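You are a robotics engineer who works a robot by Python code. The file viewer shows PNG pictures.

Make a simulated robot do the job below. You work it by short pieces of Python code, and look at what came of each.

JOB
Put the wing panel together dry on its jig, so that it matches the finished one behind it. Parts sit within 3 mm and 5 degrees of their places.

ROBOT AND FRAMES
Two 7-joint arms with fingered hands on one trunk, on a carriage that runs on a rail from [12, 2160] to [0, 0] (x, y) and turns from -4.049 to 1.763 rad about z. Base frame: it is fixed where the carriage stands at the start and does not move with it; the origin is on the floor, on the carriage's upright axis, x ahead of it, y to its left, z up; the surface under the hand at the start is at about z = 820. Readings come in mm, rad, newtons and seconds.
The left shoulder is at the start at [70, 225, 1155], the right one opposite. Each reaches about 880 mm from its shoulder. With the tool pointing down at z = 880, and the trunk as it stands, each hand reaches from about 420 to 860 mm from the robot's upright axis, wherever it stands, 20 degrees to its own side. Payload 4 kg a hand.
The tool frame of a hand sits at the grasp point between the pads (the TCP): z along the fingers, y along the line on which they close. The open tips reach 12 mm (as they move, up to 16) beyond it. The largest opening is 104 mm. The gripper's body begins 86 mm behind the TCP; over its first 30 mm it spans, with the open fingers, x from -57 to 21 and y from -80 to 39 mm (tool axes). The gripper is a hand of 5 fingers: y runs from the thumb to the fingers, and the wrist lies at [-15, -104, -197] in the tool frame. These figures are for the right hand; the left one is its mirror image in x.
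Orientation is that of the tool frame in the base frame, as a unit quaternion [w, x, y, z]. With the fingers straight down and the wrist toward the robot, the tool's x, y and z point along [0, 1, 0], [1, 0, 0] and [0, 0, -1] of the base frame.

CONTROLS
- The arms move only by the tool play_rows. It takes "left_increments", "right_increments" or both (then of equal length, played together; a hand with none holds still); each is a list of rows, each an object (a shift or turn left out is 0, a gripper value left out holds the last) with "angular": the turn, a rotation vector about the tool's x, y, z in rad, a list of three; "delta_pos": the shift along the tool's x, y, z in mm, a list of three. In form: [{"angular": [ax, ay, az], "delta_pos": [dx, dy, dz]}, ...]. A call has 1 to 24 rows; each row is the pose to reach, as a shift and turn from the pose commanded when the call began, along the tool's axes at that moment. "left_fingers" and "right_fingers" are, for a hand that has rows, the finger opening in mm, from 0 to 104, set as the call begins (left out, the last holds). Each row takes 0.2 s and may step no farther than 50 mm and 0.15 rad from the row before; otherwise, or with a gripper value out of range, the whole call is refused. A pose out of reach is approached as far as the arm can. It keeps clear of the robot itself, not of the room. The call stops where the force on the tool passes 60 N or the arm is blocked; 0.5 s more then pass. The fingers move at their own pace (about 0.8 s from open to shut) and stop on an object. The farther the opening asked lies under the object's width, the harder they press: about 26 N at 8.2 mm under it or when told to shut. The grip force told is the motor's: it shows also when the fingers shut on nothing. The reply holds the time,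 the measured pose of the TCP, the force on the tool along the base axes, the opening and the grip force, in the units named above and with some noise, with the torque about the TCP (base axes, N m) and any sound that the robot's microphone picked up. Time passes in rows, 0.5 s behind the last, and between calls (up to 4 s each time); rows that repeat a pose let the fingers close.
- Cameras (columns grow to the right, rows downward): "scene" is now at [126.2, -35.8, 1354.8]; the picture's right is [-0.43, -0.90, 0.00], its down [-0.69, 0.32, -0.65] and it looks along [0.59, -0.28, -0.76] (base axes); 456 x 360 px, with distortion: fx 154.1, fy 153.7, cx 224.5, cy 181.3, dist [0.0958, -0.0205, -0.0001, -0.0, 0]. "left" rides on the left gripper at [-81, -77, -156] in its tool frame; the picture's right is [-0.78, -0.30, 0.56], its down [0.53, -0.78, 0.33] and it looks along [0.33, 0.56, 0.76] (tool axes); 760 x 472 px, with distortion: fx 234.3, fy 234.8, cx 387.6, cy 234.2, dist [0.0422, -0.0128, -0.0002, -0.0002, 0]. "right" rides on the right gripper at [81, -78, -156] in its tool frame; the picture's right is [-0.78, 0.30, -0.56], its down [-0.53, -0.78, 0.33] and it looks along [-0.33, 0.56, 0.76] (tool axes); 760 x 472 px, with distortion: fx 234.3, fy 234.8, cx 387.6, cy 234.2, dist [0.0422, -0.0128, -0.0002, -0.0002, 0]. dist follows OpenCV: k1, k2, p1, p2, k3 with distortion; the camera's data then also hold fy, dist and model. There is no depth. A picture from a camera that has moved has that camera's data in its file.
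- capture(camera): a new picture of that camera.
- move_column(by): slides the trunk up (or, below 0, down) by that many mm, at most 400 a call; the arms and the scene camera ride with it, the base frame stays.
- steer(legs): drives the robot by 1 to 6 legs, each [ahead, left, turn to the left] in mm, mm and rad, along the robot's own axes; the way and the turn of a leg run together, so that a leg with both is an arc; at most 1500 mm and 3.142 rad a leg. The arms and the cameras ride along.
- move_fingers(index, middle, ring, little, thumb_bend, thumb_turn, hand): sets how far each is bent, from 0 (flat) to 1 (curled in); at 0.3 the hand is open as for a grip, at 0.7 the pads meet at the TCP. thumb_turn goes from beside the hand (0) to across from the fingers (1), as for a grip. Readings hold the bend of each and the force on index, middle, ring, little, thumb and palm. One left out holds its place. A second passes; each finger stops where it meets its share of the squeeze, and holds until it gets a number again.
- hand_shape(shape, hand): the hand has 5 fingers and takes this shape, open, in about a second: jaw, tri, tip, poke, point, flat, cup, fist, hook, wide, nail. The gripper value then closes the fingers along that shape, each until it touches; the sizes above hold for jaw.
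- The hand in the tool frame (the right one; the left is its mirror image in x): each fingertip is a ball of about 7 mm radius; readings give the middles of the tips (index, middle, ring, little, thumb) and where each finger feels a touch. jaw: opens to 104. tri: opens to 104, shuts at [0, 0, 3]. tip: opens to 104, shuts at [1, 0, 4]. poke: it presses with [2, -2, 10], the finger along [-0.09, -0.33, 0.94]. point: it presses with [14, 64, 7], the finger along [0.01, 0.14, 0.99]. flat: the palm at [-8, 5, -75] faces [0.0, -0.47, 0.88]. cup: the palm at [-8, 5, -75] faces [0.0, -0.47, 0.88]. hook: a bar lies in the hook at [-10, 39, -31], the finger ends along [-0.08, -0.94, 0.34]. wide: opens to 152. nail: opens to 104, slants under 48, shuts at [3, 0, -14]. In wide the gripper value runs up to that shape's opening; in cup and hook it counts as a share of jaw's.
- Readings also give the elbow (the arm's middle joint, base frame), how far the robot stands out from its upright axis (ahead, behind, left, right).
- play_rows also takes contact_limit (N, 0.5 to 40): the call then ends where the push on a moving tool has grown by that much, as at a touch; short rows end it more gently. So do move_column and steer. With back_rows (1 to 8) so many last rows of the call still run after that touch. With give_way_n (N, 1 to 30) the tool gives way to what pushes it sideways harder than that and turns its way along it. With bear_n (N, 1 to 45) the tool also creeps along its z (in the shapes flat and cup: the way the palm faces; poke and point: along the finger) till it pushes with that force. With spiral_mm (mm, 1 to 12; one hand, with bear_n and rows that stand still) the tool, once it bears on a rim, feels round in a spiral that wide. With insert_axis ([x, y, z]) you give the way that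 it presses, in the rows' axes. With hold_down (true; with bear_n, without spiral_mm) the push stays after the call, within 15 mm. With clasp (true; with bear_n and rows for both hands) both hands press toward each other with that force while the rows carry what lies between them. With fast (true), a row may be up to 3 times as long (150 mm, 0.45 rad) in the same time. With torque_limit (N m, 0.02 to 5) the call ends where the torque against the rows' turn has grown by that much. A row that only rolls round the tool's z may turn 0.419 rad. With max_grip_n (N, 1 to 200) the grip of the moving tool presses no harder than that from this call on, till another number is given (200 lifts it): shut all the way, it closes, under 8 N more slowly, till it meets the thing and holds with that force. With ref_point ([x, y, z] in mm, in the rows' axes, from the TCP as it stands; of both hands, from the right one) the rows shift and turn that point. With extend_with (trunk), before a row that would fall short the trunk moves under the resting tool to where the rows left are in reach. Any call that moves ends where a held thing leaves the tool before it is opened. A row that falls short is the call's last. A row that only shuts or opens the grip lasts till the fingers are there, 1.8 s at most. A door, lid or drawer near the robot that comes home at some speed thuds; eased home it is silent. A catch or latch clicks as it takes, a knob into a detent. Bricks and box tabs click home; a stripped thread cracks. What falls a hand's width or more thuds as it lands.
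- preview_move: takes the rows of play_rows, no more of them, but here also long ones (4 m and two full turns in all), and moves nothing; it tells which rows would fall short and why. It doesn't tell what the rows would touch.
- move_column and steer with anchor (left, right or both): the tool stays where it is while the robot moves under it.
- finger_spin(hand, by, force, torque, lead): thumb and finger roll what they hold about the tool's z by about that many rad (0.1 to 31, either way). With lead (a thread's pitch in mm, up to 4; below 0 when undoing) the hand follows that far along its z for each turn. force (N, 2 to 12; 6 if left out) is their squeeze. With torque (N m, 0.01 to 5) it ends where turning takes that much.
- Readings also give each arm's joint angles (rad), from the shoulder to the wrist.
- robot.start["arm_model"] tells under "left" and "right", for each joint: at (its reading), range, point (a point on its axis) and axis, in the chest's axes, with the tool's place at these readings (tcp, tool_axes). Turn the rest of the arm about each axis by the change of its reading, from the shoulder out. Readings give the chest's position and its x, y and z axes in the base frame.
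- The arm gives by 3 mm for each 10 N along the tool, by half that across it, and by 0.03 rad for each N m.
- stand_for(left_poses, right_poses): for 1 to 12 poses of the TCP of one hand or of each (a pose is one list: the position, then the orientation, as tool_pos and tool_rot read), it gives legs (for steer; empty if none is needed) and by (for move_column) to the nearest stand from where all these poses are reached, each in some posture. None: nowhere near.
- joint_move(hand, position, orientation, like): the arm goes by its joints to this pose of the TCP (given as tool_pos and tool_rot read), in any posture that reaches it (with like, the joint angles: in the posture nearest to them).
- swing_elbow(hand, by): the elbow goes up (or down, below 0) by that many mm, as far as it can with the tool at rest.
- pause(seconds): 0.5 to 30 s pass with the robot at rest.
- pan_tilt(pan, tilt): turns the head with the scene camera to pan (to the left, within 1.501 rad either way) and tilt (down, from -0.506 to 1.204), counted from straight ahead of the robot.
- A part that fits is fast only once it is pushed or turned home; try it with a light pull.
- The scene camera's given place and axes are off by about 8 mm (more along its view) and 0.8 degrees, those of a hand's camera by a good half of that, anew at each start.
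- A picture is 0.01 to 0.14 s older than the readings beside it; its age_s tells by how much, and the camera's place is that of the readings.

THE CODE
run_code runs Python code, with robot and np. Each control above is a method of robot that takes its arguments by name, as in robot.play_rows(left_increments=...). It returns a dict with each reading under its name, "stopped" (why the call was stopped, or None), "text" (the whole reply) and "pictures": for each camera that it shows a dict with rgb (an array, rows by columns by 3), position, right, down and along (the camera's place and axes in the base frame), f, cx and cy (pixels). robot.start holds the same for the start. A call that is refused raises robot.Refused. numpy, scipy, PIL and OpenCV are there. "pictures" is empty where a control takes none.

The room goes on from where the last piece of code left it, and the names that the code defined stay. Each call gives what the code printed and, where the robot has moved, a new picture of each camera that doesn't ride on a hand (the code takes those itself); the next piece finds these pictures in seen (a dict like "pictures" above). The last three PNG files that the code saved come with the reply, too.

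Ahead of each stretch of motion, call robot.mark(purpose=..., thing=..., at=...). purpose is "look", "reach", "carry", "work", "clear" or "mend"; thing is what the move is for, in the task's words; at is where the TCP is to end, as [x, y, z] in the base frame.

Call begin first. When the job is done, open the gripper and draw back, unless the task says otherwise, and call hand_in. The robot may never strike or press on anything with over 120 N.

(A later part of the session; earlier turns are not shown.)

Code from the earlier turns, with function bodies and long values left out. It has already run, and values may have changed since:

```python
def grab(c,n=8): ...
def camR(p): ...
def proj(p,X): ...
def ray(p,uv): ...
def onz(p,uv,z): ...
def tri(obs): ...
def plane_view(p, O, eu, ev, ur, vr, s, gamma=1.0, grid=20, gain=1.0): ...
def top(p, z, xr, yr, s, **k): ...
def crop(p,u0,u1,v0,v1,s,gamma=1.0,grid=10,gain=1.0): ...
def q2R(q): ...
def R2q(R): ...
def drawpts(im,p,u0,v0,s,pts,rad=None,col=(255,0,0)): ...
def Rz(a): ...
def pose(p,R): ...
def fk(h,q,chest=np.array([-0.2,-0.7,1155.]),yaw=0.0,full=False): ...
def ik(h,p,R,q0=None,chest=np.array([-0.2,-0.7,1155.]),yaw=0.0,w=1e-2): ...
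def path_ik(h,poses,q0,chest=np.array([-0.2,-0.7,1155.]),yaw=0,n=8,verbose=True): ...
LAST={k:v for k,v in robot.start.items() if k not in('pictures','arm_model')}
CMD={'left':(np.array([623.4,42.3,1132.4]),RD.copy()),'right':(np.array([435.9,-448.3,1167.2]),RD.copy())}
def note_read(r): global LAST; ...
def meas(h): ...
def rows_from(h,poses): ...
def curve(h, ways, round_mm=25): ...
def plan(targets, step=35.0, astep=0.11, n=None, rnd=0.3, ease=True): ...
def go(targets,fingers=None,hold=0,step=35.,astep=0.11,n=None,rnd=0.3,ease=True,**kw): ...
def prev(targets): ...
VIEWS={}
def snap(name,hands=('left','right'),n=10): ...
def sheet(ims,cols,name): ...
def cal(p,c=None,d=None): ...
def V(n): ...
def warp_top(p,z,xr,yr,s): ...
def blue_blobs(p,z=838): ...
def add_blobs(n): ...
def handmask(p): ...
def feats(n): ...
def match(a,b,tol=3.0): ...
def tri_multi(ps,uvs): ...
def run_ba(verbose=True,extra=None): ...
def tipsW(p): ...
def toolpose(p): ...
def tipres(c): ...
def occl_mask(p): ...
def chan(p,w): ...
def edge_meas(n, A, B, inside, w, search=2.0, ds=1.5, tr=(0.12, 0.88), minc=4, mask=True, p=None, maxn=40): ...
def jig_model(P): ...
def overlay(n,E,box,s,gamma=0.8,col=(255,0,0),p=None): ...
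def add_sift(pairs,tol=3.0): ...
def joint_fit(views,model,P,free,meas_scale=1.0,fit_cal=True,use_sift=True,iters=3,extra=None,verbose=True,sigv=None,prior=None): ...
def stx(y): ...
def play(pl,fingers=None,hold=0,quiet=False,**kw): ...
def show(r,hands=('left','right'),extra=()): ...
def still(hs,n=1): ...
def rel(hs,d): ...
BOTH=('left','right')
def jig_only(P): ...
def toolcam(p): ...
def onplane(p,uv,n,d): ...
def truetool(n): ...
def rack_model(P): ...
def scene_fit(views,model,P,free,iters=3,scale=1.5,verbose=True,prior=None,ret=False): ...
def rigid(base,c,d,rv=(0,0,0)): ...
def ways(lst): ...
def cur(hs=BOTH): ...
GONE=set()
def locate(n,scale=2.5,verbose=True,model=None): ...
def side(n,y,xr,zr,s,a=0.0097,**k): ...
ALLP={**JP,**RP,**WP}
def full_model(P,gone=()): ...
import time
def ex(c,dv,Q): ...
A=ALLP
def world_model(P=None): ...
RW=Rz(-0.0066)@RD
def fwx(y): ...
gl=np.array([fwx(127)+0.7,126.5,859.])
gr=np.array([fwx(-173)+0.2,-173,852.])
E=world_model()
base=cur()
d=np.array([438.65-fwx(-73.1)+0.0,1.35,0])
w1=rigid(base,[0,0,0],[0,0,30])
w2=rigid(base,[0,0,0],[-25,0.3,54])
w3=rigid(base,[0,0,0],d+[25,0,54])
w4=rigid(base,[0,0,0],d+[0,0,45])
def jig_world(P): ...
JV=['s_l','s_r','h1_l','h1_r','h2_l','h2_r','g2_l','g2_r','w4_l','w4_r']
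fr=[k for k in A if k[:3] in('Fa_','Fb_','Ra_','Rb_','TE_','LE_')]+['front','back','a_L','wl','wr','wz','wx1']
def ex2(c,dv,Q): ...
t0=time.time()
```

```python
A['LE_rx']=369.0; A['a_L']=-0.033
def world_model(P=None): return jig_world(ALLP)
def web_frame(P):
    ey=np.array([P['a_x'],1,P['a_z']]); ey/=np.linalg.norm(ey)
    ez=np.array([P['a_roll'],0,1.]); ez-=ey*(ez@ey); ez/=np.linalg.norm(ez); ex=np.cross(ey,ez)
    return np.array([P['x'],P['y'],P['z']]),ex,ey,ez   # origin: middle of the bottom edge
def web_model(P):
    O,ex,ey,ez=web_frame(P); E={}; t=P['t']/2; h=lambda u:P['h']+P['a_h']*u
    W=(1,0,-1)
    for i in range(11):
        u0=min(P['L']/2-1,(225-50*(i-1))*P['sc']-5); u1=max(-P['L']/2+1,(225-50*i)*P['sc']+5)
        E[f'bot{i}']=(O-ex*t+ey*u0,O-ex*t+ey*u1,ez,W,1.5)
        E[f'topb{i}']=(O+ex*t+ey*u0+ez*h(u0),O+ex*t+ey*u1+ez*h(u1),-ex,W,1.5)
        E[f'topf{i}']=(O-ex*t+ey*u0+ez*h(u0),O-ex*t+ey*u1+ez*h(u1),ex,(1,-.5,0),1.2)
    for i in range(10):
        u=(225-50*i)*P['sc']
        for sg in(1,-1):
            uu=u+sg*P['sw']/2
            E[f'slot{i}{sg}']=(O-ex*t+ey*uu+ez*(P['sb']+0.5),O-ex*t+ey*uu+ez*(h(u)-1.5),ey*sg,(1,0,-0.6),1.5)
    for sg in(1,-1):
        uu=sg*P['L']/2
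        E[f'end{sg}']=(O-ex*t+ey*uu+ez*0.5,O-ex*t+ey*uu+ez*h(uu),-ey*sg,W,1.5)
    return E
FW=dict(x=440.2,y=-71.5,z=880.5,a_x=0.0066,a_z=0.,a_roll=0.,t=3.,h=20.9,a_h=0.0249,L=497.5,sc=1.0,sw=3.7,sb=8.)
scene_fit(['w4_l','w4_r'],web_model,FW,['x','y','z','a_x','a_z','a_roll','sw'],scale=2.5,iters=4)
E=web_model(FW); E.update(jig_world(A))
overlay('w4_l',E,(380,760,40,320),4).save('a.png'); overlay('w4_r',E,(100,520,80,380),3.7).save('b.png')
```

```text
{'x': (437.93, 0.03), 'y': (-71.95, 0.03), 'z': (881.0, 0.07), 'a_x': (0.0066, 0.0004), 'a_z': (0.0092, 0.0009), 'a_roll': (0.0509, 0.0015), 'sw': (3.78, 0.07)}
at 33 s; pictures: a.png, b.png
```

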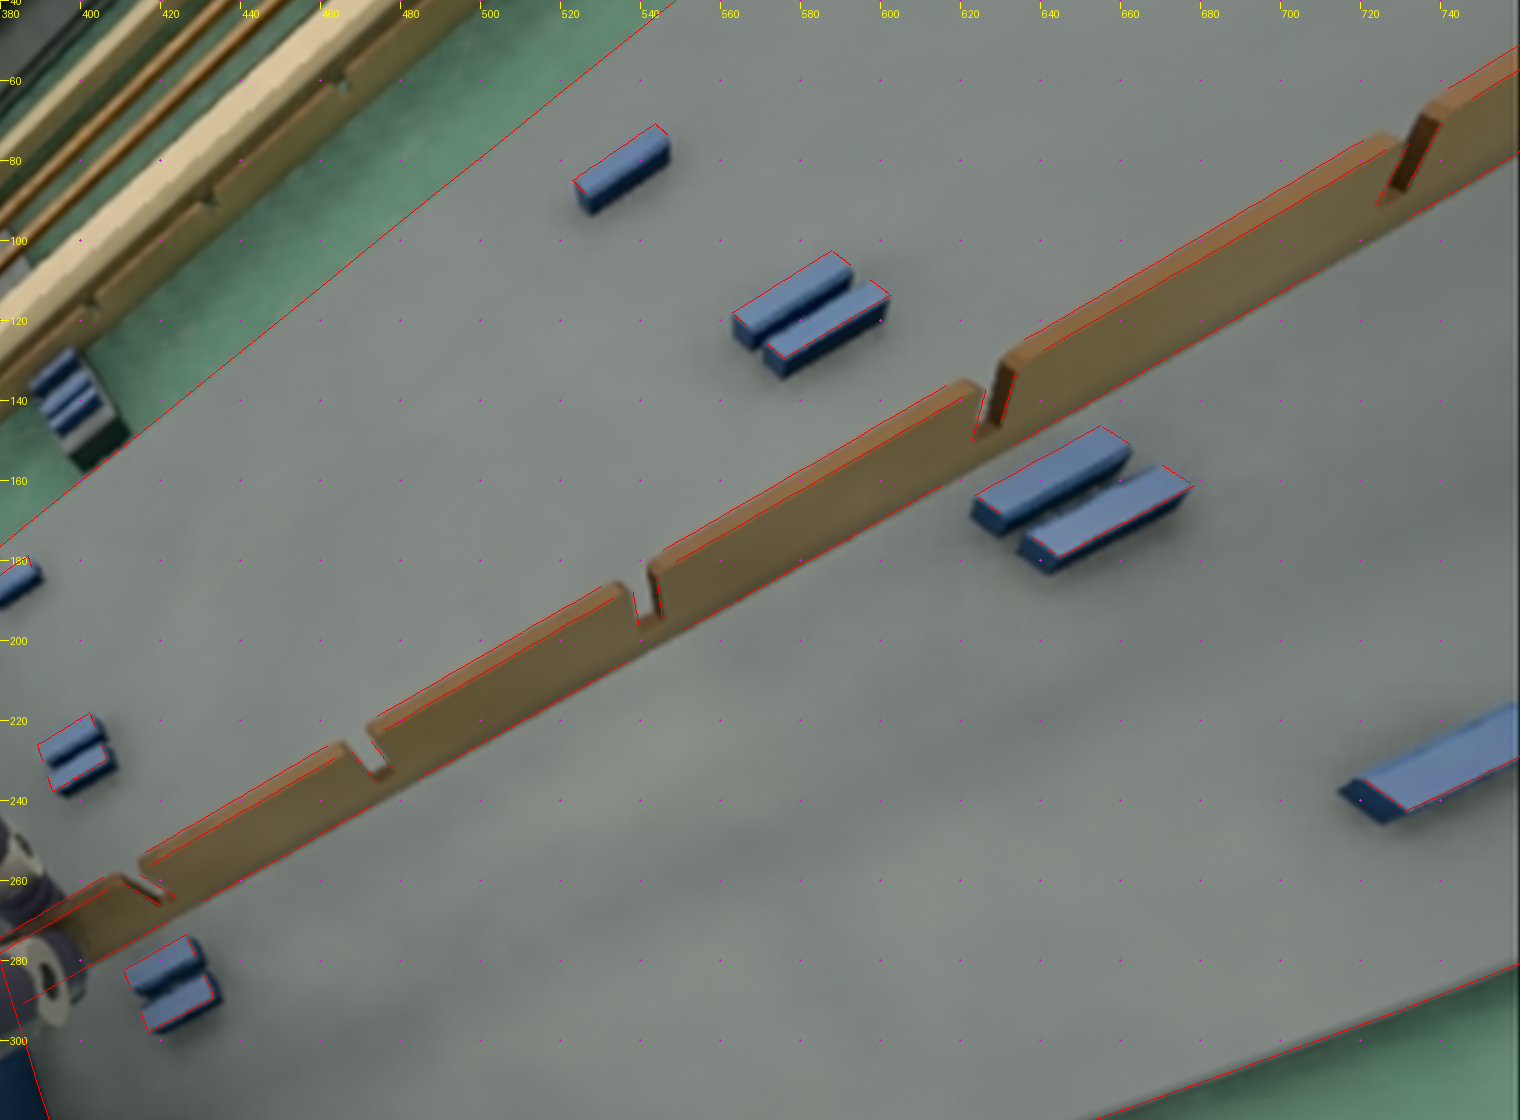

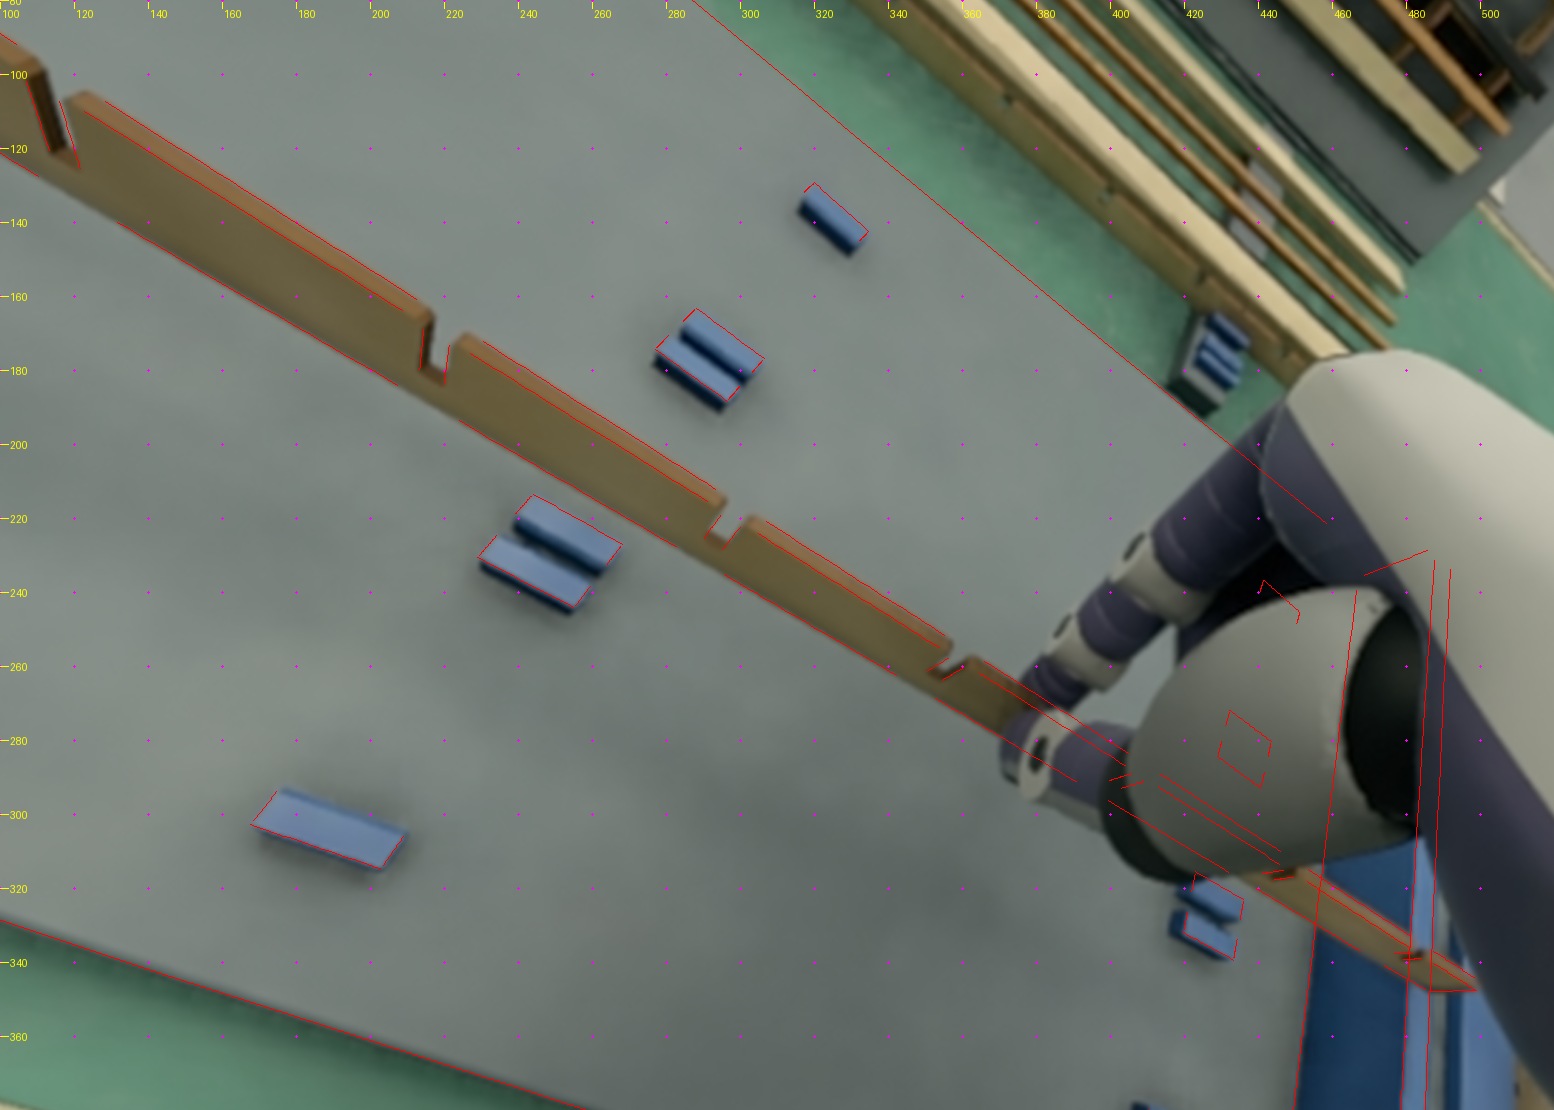

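```python
def target_line(row):
    xs=np.array([(A[f'{row}a_{s}x']+A[f'{row}b_{s}x'])/2 for s in 'rmt']); ys=np.array([(A[f'{row}a_{s}y']+A[f'{row}b_{s}y'])/2 for s in 'rmt'])
    a,b=np.polyfit(ys,xs,1); xm=a*-72+b; ym=(A['wl']+A['wr'])/2-A['a_B']*(xm-500)
    return np.array([a*ym+b,ym,A['z0']]),a
TF,aF=target_line('F'); TR,aR=target_line('R'); print(TF,aF,TR,aR)
c=np.array([FW['x'],FW['y'],FW['z']])
w=rigid(cur(),c,[TF[0]-c[0]+0.9,TF[1]-c[1]+0.2,847.5-c[2]],[-0.003,-0.04,0])
r=go(ways([w]),n=8,hold=2,contact_limit=5)
snap('w5')
for n in ['w5_l','w5_r']: locate(n)
FW.update(x=TF[0],y=TF[1],z=847.5,a_roll=0.01,a_z=0.005)
scene_fit(['w5_l','w5_r'],web_model,FW,['x','y','z','a_x','a_z','a_roll'],scale=2.5,iters=4)
E=web_model(FW); E.update(jig_world(A))
sheet([overlay('w5_l',E,(360,760,40,320),3),overlay('w5_r',E,(100,500,80,360),3)],1,'a.png')
```

```text
[438.44032397 -71.59432859 834.37596496] 0.006441567432948151 [504.62496614 -72.02994933 834.37596496] 0.06428710437537126
t 35.7 stopped: None
  left [440.7, 128.7, 869.8] cmd [441.1 128.5 870. ] rot [-0.003  0.003 -0.002] F [-0.7, -0.4, 0.0] T [0.0, 0.03, 0.02] gap 0.9 grip 7.4 ff [6.6, 0.0, 0.0, 0.0, 6.6, 0.0]
  right [441.6, -172.0, 865.5] cmd [ 439.  -171.   863.8] rot [ 0.004  0.002 -0.002] F [-0.5, -0.1, -0.2] T [0.01, 0.0, 0.02] gap 0.1 grip 7.1 ff [7.4, 0.0, 0.1, 0.0, 7.2, 0.1]
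  * left_mean force [-0.43, 0.56, -0.56]
  * left_touch [[-2.1, -0.1, 3.5], None, None, None, [-0.9, -2.3, 1.9]]
  * right_mean force [0.12, -0.55, -0.21]
  * right_touch [[0.8, -0.2, 3.7], None, None, None, [-0.8, -3.1, 2.8]]
w5 left cam in tool [ -79.5  -77.3 -156. ] cam-cmd [ -78.6  -77.4 -156.3] [0.6706 0.6653 2.5098]
w5 right cam in tool [  83.1  -78.7 -154.1] cam-cmd [  81.7  -75.5 -156.2] [ 0.6675 -0.6658 -2.5098]
w5_l dv [ 0.4 -1.1 -0.5] [ 0.9  0.1 -0.8] tool [441.19 129.55 870.46] -cmd [0.07 1.08 0.46] [0.0003 0.0045 0.0009] edges 27 med 0.1
w5_r dv [ 1.6 -0.5 -0.3] [ 2.5 -0.1 -1.7] tool [ 440.98 -171.29  864.73] -cmd [ 2.01 -0.24  0.93] [ 0.0027  0.0053 -0.0025] edges 23 med 0.12
{'x': (438.67, 0.04), 'y': (-71.49, 0.04), 'z': (847.56, 0.07), 'a_x': (0.001, 0.0005), 'a_z': (0.0036, 0.001), 'a_roll': (0.0196, 0.0017)}
at 36 s; pictures: scene, a.png
```

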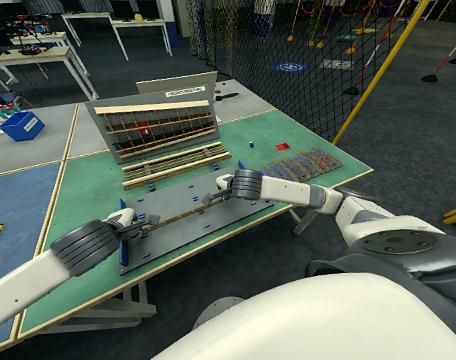

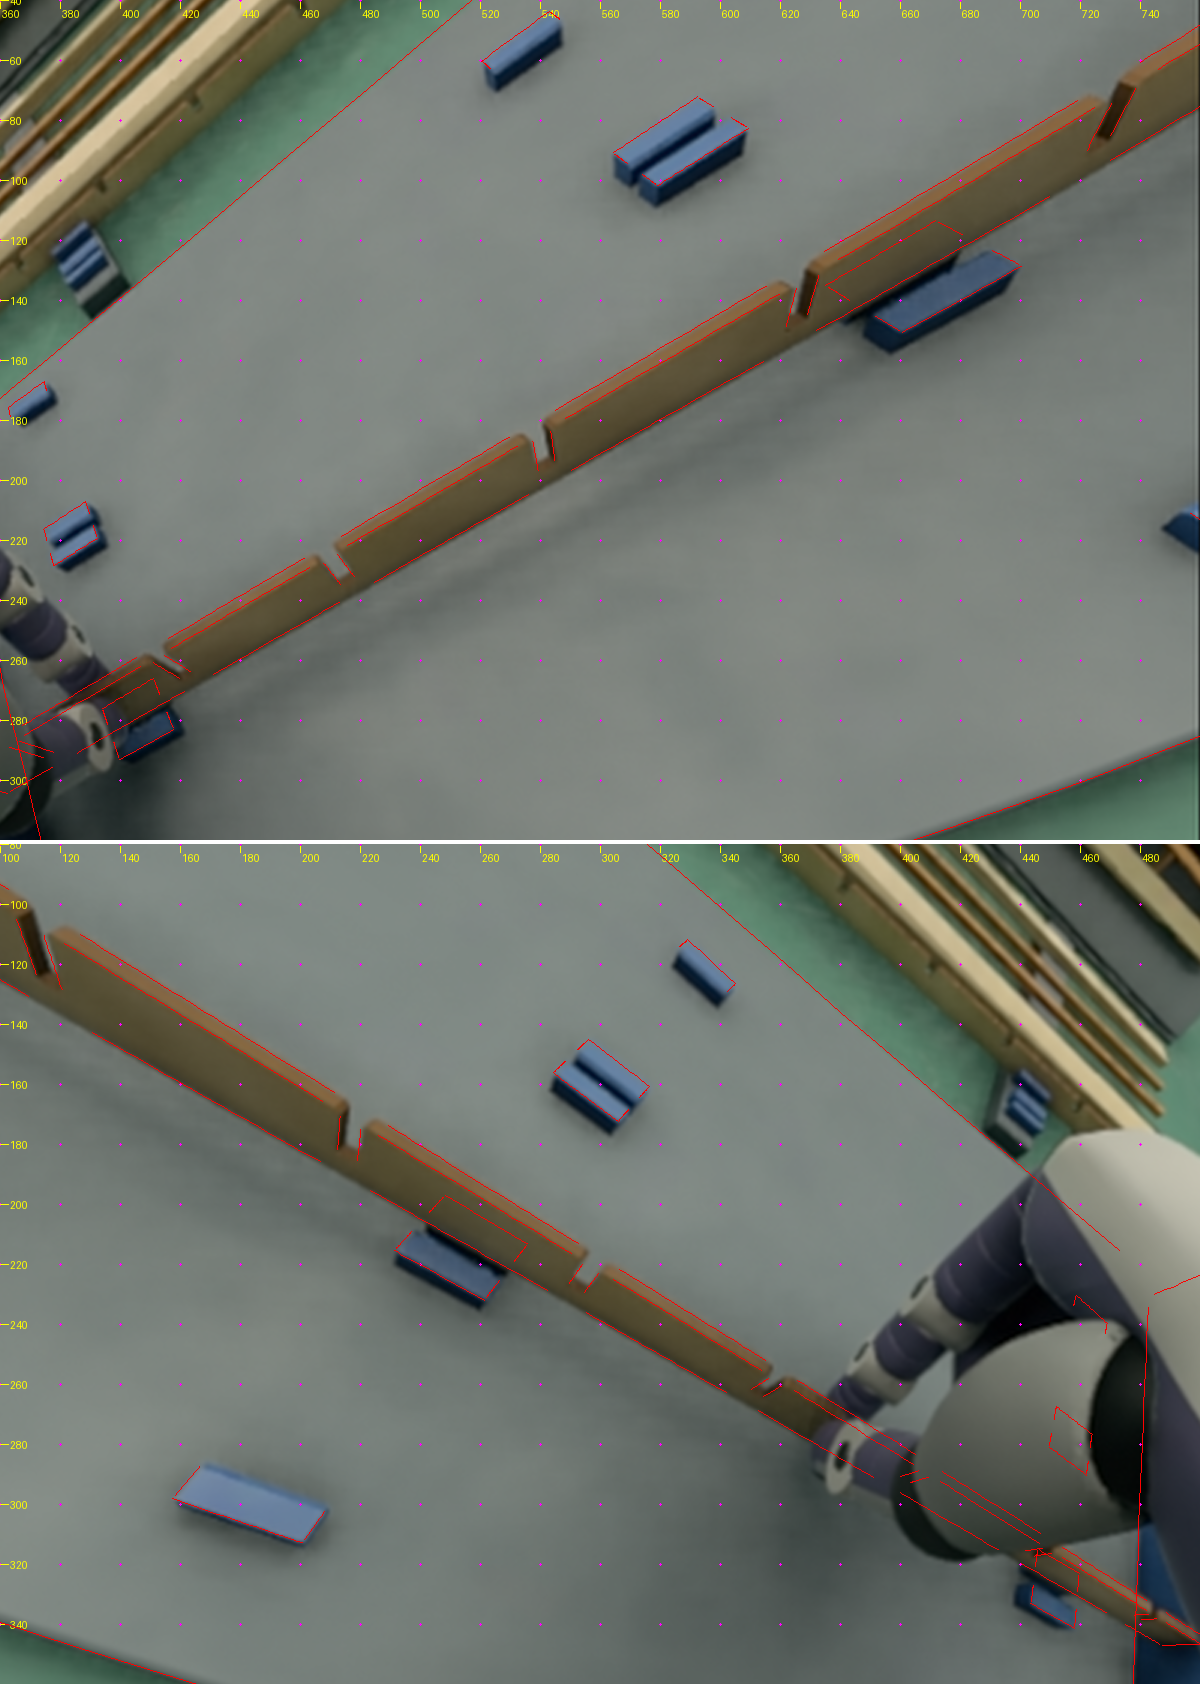

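```python
robot.mark(purpose='carry',thing='front web',at=[441.8,128.5,856.5])
t1={'left':(CMD['left'][0]+[0.7,0,-3],CMD['left'][1]),'right':(CMD['right'][0]+[-1.0,0,-3],CMD['right'][1])}
t2={'left':(t1['left'][0]+[0,0,-11.5],CMD['left'][1]),'right':(t1['right'][0]+[0,0,-10.8],CMD['right'][1])}
r=go(ways([t1,t2]),n=8,ease=False,hold=1,contact_limit=5)
snap('w6')
for n in ['w6_l','w6_r']: locate(n)
FW.update(x=TF[0],y=TF[1],z=835.,a_roll=0.01,a_z=0.0,a_x=0.006)
scene_fit(['w6_l','w6_r'],web_model,FW,['x','y','z','a_x','a_z','a_roll'],scale=2.5,iters=4)
E=web_model(FW); E.update(jig_world(A))
sheet([overlay('w6_l',E,(360,760,40,320),3),overlay('w6_r',E,(100,500,80,360),3)],1,'a.png')
```

```text
t 37.9 stopped: None
  left [441.4, 128.7, 857.4] cmd [441.8 128.5 855.5] rot [-0.003  0.003 -0.002] F [-0.2, 1.4, 3.3] T [-0.02, -0.01, 0.01] gap 0.0 grip 7.8 ff [6.9, 0.1, 0.0, 0.0, 7.1, 0.0]
  right [438.9, -171.8, 852.3] cmd [ 438. -171.  850.] rot [ 0.004  0.002 -0.002] F [2.0, -0.2, 2.2] T [0.0, 0.0, -0.04] gap 0.1 grip 7.5 ff [8.5, 0.0, 0.0, 0.1, 7.1, 0.0]
  * left_touch [[-1.8, 0.4, 4.1], None, None, None, [-1.0, -1.6, 3.6]]
  * right_touch [[0.5, 1.3, 3.5], None, None, None, [-0.7, -2.4, 3.3]]
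w6 left cam in tool [ -80.8  -78.1 -156.3] cam-cmd [ -80.   -78.1 -158.7] [0.6703 0.6678 2.508 ]
w6 right cam in tool [  81.1  -77.  -155.3] cam-cmd [  79.9  -75.5 -158.1] [ 0.6697 -0.6691 -2.5099]
w6_l dv [-0.1 -0.5  0.7] [ 1.6 -0.8  0.5] tool [441.69 129.09 857.58] -cmd [-0.14  0.62  2.09] [-0.001   0.0035  0.0002] edges 27 med 0.1
w6_r dv [-0.3 -0.2 -0.8] [ 2.6  0.8 -1.3] tool [ 439.18 -171.7   852.18] -cmd [ 1.21 -0.65  2.18] [ 0.0026  0.0032 -0.0028] edges 23 med 0.11
{'x': (438.8, 0.04), 'y': (-71.97, 0.04), 'z': (835.59, 0.08), 'a_x': (0.0065, 0.0006), 'a_z': (0.0021, 0.0011), 'a_roll': (-0.0172, 0.0019)}
at 38 s; pictures: scene, a.png
```

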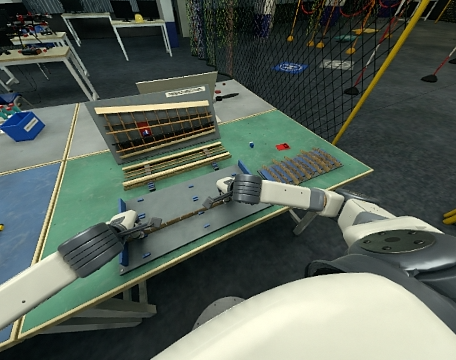

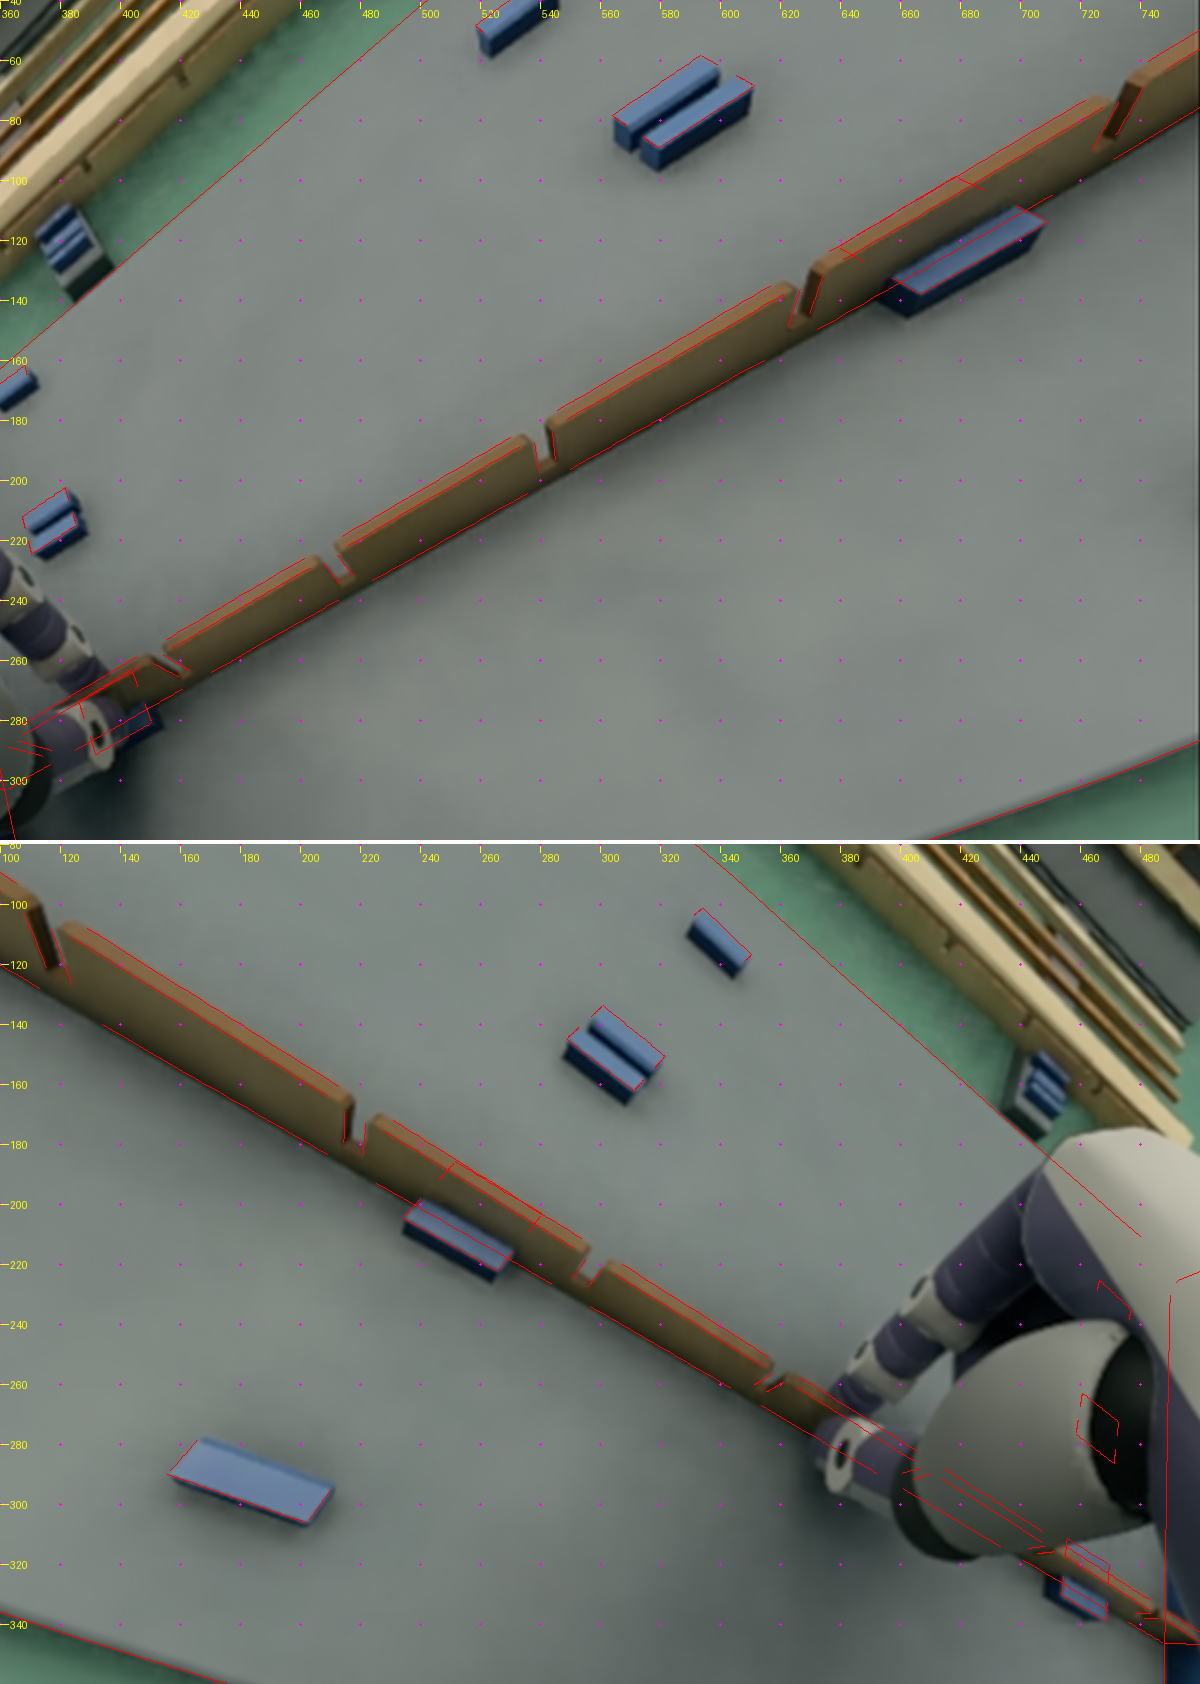

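```python
robot.mark(purpose='clear',thing='front web',at=[445,128,890])
r=play(rel(BOTH,[0,0,1.5]),fingers={'left':10,'right':10},hold=1,quiet=True)
def rwx(y): return A['rw']+A['a_rw']*y
robot.mark(purpose='reach',thing='rear web',at=[rwx(94),94,848])
w1=rigid(cur(),[0,0,0],[0,0,25]); w2={'left':(np.array([480,120,895.]),RW),'right':(np.array([478,-172,892.]),RW)}
w3={'left':(np.array([rwx(94)-20,94,890.]),RW),'right':(np.array([rwx(-173)-20,-173,890.]),RW)}
w4={'left':(np.array([rwx(94),94,872.]),RW),'right':(np.array([rwx(-173),-173,872.]),RW)}
r=go(ways([w1,w2,w3,w4]),step=28,hold=1)
snap('v1')
def rack_world(P=None): return full_model(ALLP,GONE)
for n in ['v1_l','v1_r']: locate(n,model=rack_world); print(VIEWS[n]['tips'][[0,4]])
sheet([side('w4_l',175.5,(660,780),(825,870),6,gamma=0.7,grid=10),side('h1_r',175.5,(660,780),(825,870),6,gamma=0.7,grid=10),side('s_l',175.5,(660,780),(825,870),6,gamma=0.7,grid=10),side('w0_r',-321.5,(660,780),(825,870),6,gamma=0.7,grid=10),side('s_r',-321.5,(660,780),(825,870),6,gamma=0.7,grid=10),side('s_l',-321.5,(660,780),(825,870),6,gamma=0.7,grid=10)],2,'a.png')
sheet([crop(V('v1_l'),320,470,190,360,5,gamma=0.7),crop(V('v1_r'),300,450,190,360,5,gamma=0.7)],2,'b.png')
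```

```text
t 42.0 stopped: None
  left [674.3, 93.1, 873.2] cmd [673.6  94.  872. ] rot [-0.001  0.001 -0.   ] F [0.1, -0.5, -0.5] T [-0.02, 0.01, 0.01] gap 11.7 grip 0.0 ff [0.1, 0.0, 0.0, 0.0, 0.1, 0.0]
  right [672.6, -175.0, 874.6] cmd [ 671.9 -173.   872. ] rot [0.    0.    0.001] F [0.4, -1.4, -0.7] T [-0.01, -0.02, 0.03] gap 11.9 grip 0.1 ff [0.0, 0.0, 0.0, 0.0, 0.0, 0.1]
v1 left cam in tool [ -80.   -77.  -155.2] cam-cmd [ -80.6  -76.1 -156.6] [0.6736 0.6743 2.5065]
v1 right cam in tool [  82.4  -77.8 -154.5] cam-cmd [  80.3  -77.1 -157.1] [ 0.6733 -0.6726 -2.5064]
v1_l dv [-0.4  0.4 -1.7] [ 1.7 -1.8 -0.9] tool [674.4   94.   874.09] -cmd [ 0.78 -0.    2.09] [ 0.0002 -0.0008 -0.0011] edges 23 med 0.1
[[ -1.1  11.6   4.1]
 [  0.7 -13.3   2.3]]
v1_r dv [ 0.5  0.1 -0.1] [2.9 1.1 1.1] tool [ 672.59 -174.63  873.47] -cmd [ 0.7  -1.63  1.47] [-0.0014  0.0011  0.0005] edges 16 med 0.08
[[  1.   12.2   4.1]
 [  0.2 -11.2   1.9]]
at 42 s; pictures: scene, a.png, b.png
```

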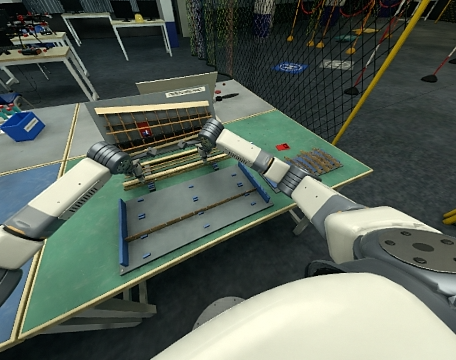

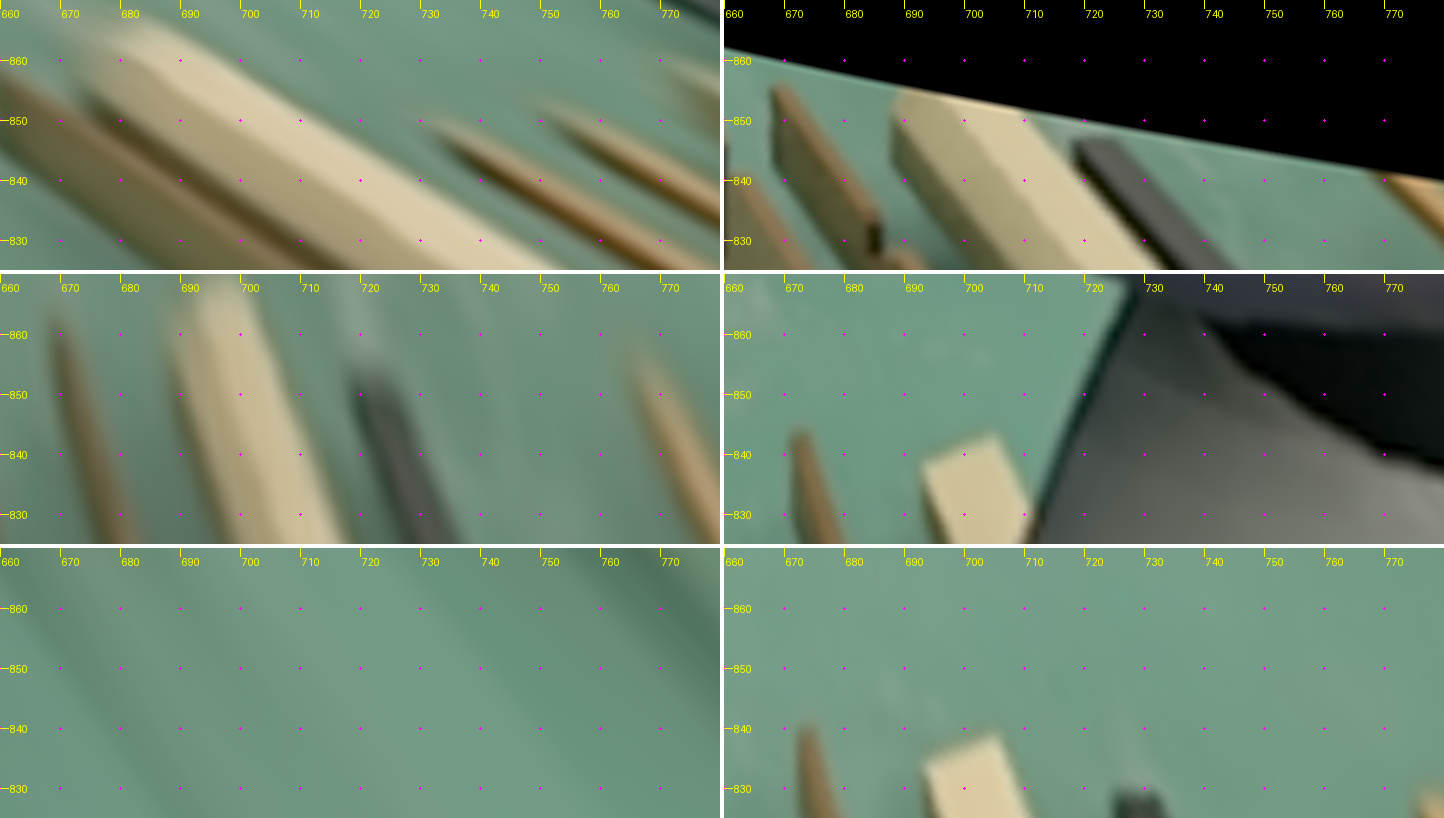

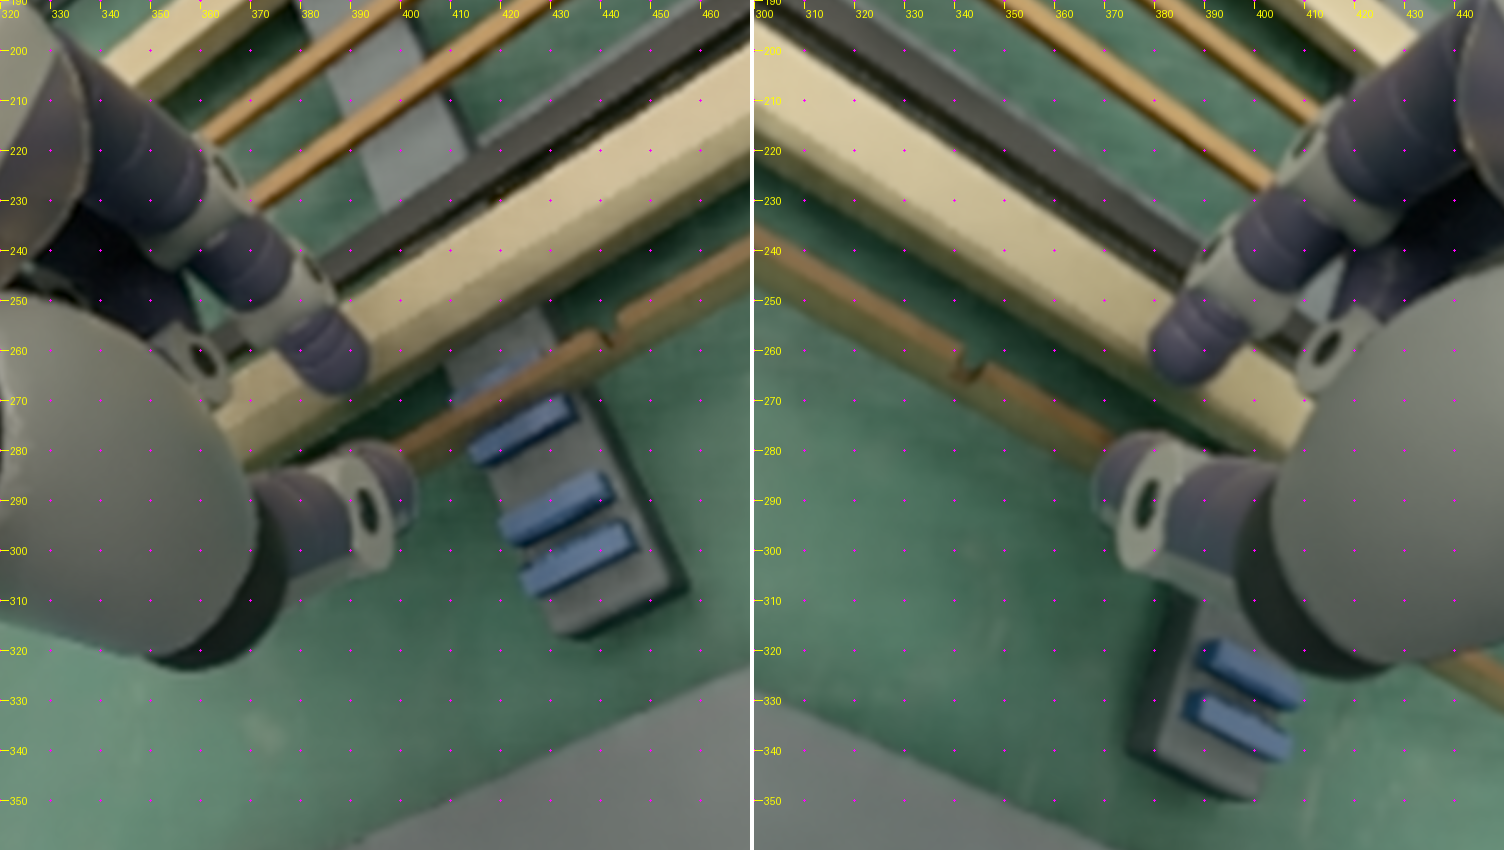

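```python
gl=np.array([rwx(94)-0.7,94,847.3]); gr=np.array([rwx(-173)-0.7,-172.3,847.3])
r=go({'left':[(gl,RW)],'right':[(gr,RW)]},fingers={'left':8,'right':8},n=6,contact_limit=5)
robot.mark(purpose='carry',thing='rear web',at=[516,94,847])
r=play(still(BOTH,3),fingers={'left':0,'right':0},max_grip_n=7.5)
snap('v2')
for n in ['v2_l','v2_r']: locate(n,model=rack_world)
RWB=dict(x=rwx(-73.3),y=-73.3,z=835.3,a_x=0.0066,a_z=0.,a_roll=0.,t=3.,h=13.85,a_h=0.0,L=497.5,sc=1.002,sw=3.8,sb=8.)
scene_fit(['v2_l','v2_r'],web_model,RWB,['x','y','z','a_x','a_roll','sw','sc'],scale=2,iters=4)
E=web_model(RWB)
sheet([overlay('v2_l',E,(360,760,40,320),3),overlay('v2_r',E,(100,500,80,360),3)],1,'a.png')
```

```text
t 43.8 stopped: None
  left [673.7, 94.4, 848.7] cmd [672.9  94.  847.3] rot [-0.001 -0.001  0.001] F [0.0, 0.6, 0.3] T [0.03, 0.04, 0.0] gap 8.7 grip 0.1 ff [0.1, 0.0, 0.0, 0.0, 0.1, 0.0]
  right [671.2, -173.2, 847.6] cmd [ 671.2 -172.3  847.3] rot [-0.    -0.003  0.001] F [-1.5, 0.2, 0.5] T [-0.02, -0.02, 0.01] gap 8.1 grip 0.1 ff [0.0, 0.0, 0.0, 0.0, 0.0, 0.0]
t 45.1 stopped: None
  left [673.4, 94.1, 847.1] cmd [672.9  94.  847.3] rot [-0.001 -0.001  0.001] F [1.1, 1.5, -0.5] T [0.02, -0.01, 0.02] gap 2.6 grip 7.3 ff [7.0, 0.0, 0.1, 0.0, 6.1, 0.0]
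  right [670.9, -173.5, 848.3] cmd [ 671.2 -172.3  847.3] rot [-0.    -0.003  0.001] F [1.8, 0.6, -0.3] T [0.0, -0.02, -0.01] gap 0.2 grip 7.6 ff [7.7, 0.1, 0.1, 0.0, 5.2, 0.0]
  * left_mean force [0.49, 0.1, 0.33]
  * left_touch [[-1.1, 1.0, 4.4], None, None, None, [-0.2, -1.4, 2.0]]
  * right_mean force [1.34, -0.2, 0.35]
  * right_touch [[0.9, 3.3, 4.6], None, None, None, [-0.4, 0.0, 1.9]]
v2 left cam in tool [ -81.   -77.2 -156.1] cam-cmd [ -80.7  -76.9 -155.9] [0.6744 0.6715 2.5068]
v2 right cam in tool [  81.9  -77.3 -154.8] cam-cmd [  80.6  -78.1 -155.6] [ 0.6732 -0.6742 -2.5068]
v2_l dv [-1.3 -0.3 -0.3] [ 1.4 -1.9  0.9] tool [674.23  94.77 848.24] -cmd [1.31 0.77 0.94] [0.     0.0002 0.0007] edges 18 med 0.16
v2_r dv [ 1.3 -0.5 -0.6] [3.5 2.4 0.4] tool [ 671.28 -173.5   848.13] -cmd [ 0.08 -1.2   0.83] [ 0.0003  0.0009 -0.0003] edges 12 med 0.13
{'x': (670.49, 0.41), 'y': (-76.67, 0.42), 'z': (839.74, 0.86), 'a_x': (0.0075, 0.0002), 'a_roll': (-0.0268, 0.0038), 'sw': (12.39, 1.0), 'sc': (0.94, 0.01)}
at 45 s; pictures: scene, a.png
```

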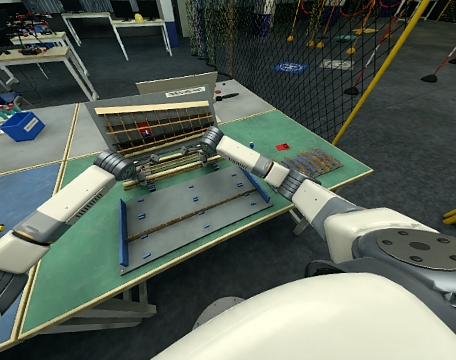

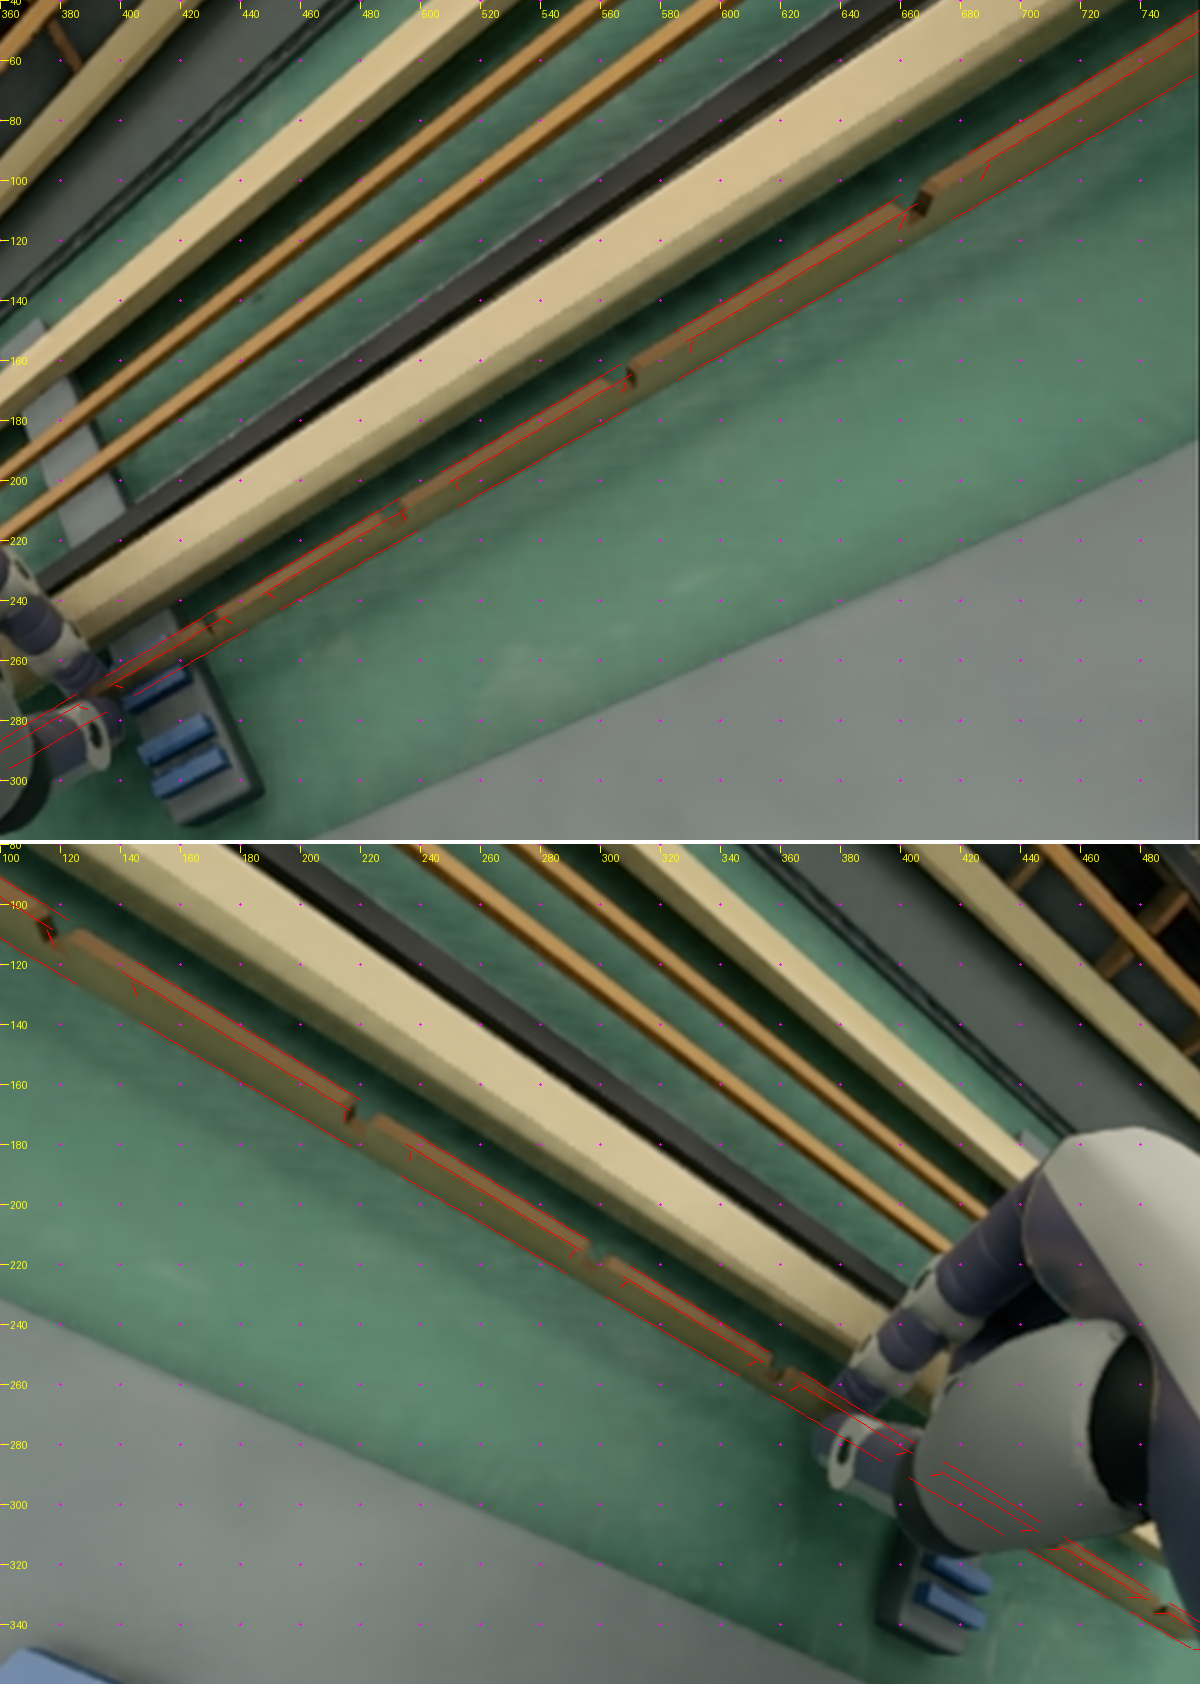

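```python
base=cur(); c=np.array([rwx(-73.3),-73.3,835.3]); d=TR-c; d[2]=0; d[0]-=0.7; yaw=-(np.arctan(aR)-np.arctan(0.0066))
w1=rigid(base,c,[0,0,25]); w2=rigid(base,c,[-25,0.3,52],[0,-0.01,yaw*0.15]); w3=rigid(base,c,d+[25,0,52],[0,-0.03,yaw*0.9]); w4=rigid(base,c,d+[0,0,43],[0,-0.03,yaw])
r=go(ways([w1,w2,w3,w4]),step=24,hold=1)
GONE.add('rw')
def jig_world(P):
    E=full_model(P,('fw','rw','le','te','s2'))
    E={k:e for k,e in E.items() if not k.startswith(('bar','st_'))}
    a=P['a_B']; x=P['front']
    E['front']=(np.array([x-300*a,-300,P['z0']]),np.array([x+170*a,170,P['z0']]),np.array([1.,0,0]),(1,-1.2,0.6),2.0,{n for n in VIEWS if VIEWS[n]['position'][0]>352})
    return E
snap('v3')
for n in ['v3_l','v3_r']: locate(n)
RWB=dict(x=TR[0],y=TR[1],z=879.,a_x=aR,a_z=0.,a_roll=0.,t=3.,h=13.85,a_h=0.0,L=497.5,sc=1.002,sw=3.9,sb=8.)
scene_fit(['v3_l','v3_r'],web_model,RWB,['x','y','z','a_x','a_z','a_roll'],scale=2.5,iters=4,prior={'z':(879,1.0),'a_z':(0,0.005)})
E=web_model(RWB); E.update(jig_world(A))
sheet([overlay('v3_l',E,(360,760,40,320),3),overlay('v3_r',E,(100,500,80,360),3)],1,'a.png')
```

```text
t 48.4 stopped: None
  left [512.6, 96.5, 891.2] cmd [513.6  95.  890.5] rot [-0.    -0.001  0.001] F [0.8, 0.2, -0.5] T [0.01, -0.01, -0.03] gap 1.4 grip 7.5 ff [6.2, 0.0, 0.0, 0.0, 6.2, 0.0]
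  right [498.4, -172.5, 892.3] cmd [ 496.5 -170.8  890.2] rot [-0.    -0.001  0.005] F [0.6, 0.8, -0.1] T [0.0, 0.0, -0.03] gap 0.2 grip 7.7 ff [6.6, 0.0, 0.0, 0.0, 6.7, 0.0]
  * left_touch [[-1.1, 1.2, 3.0], None, None, None, [0.3, -2.3, 3.1]]
  * right_touch [[0.7, 0.7, 3.5], None, None, None, [-0.1, -2.1, 2.8]]
v3 left cam in tool [ -80.1  -77.1 -156. ] cam-cmd [ -78.7  -78.3 -156.7] [0.6723 0.673  2.5087]
v3 right cam in tool [  82.4  -78.1 -154.8] cam-cmd [  80.4  -76.6 -156.8] [ 0.6718 -0.6749 -2.5018]
v3_l dv [ 0.4 -0.5 -0.9] [ 0.6  1.3 -0. ] tool [513.1   96.38 891.95] -cmd [-0.47  1.4   1.5 ] [ 0.0003 -0.0024  0.0015] edges 26 med 0.11
v3_r dv [ 0.3  0.6 -0.5] [ 0.6 -1.4 -0.1] tool [ 498.01 -172.21  891.85] -cmd [ 1.48 -1.43  1.68] [-0.0027 -0.0034  0.0046] edges 29 med 0.11
{'x': (502.65, 0.06), 'y': (-71.59, 0.07), 'z': (879.66, 0.11), 'a_x': (0.0584, 0.0008), 'a_z': (-0.0025, 0.0015), 'a_roll': (-0.0033, 0.0023)}
at 48 s; pictures: scene, a.png
```

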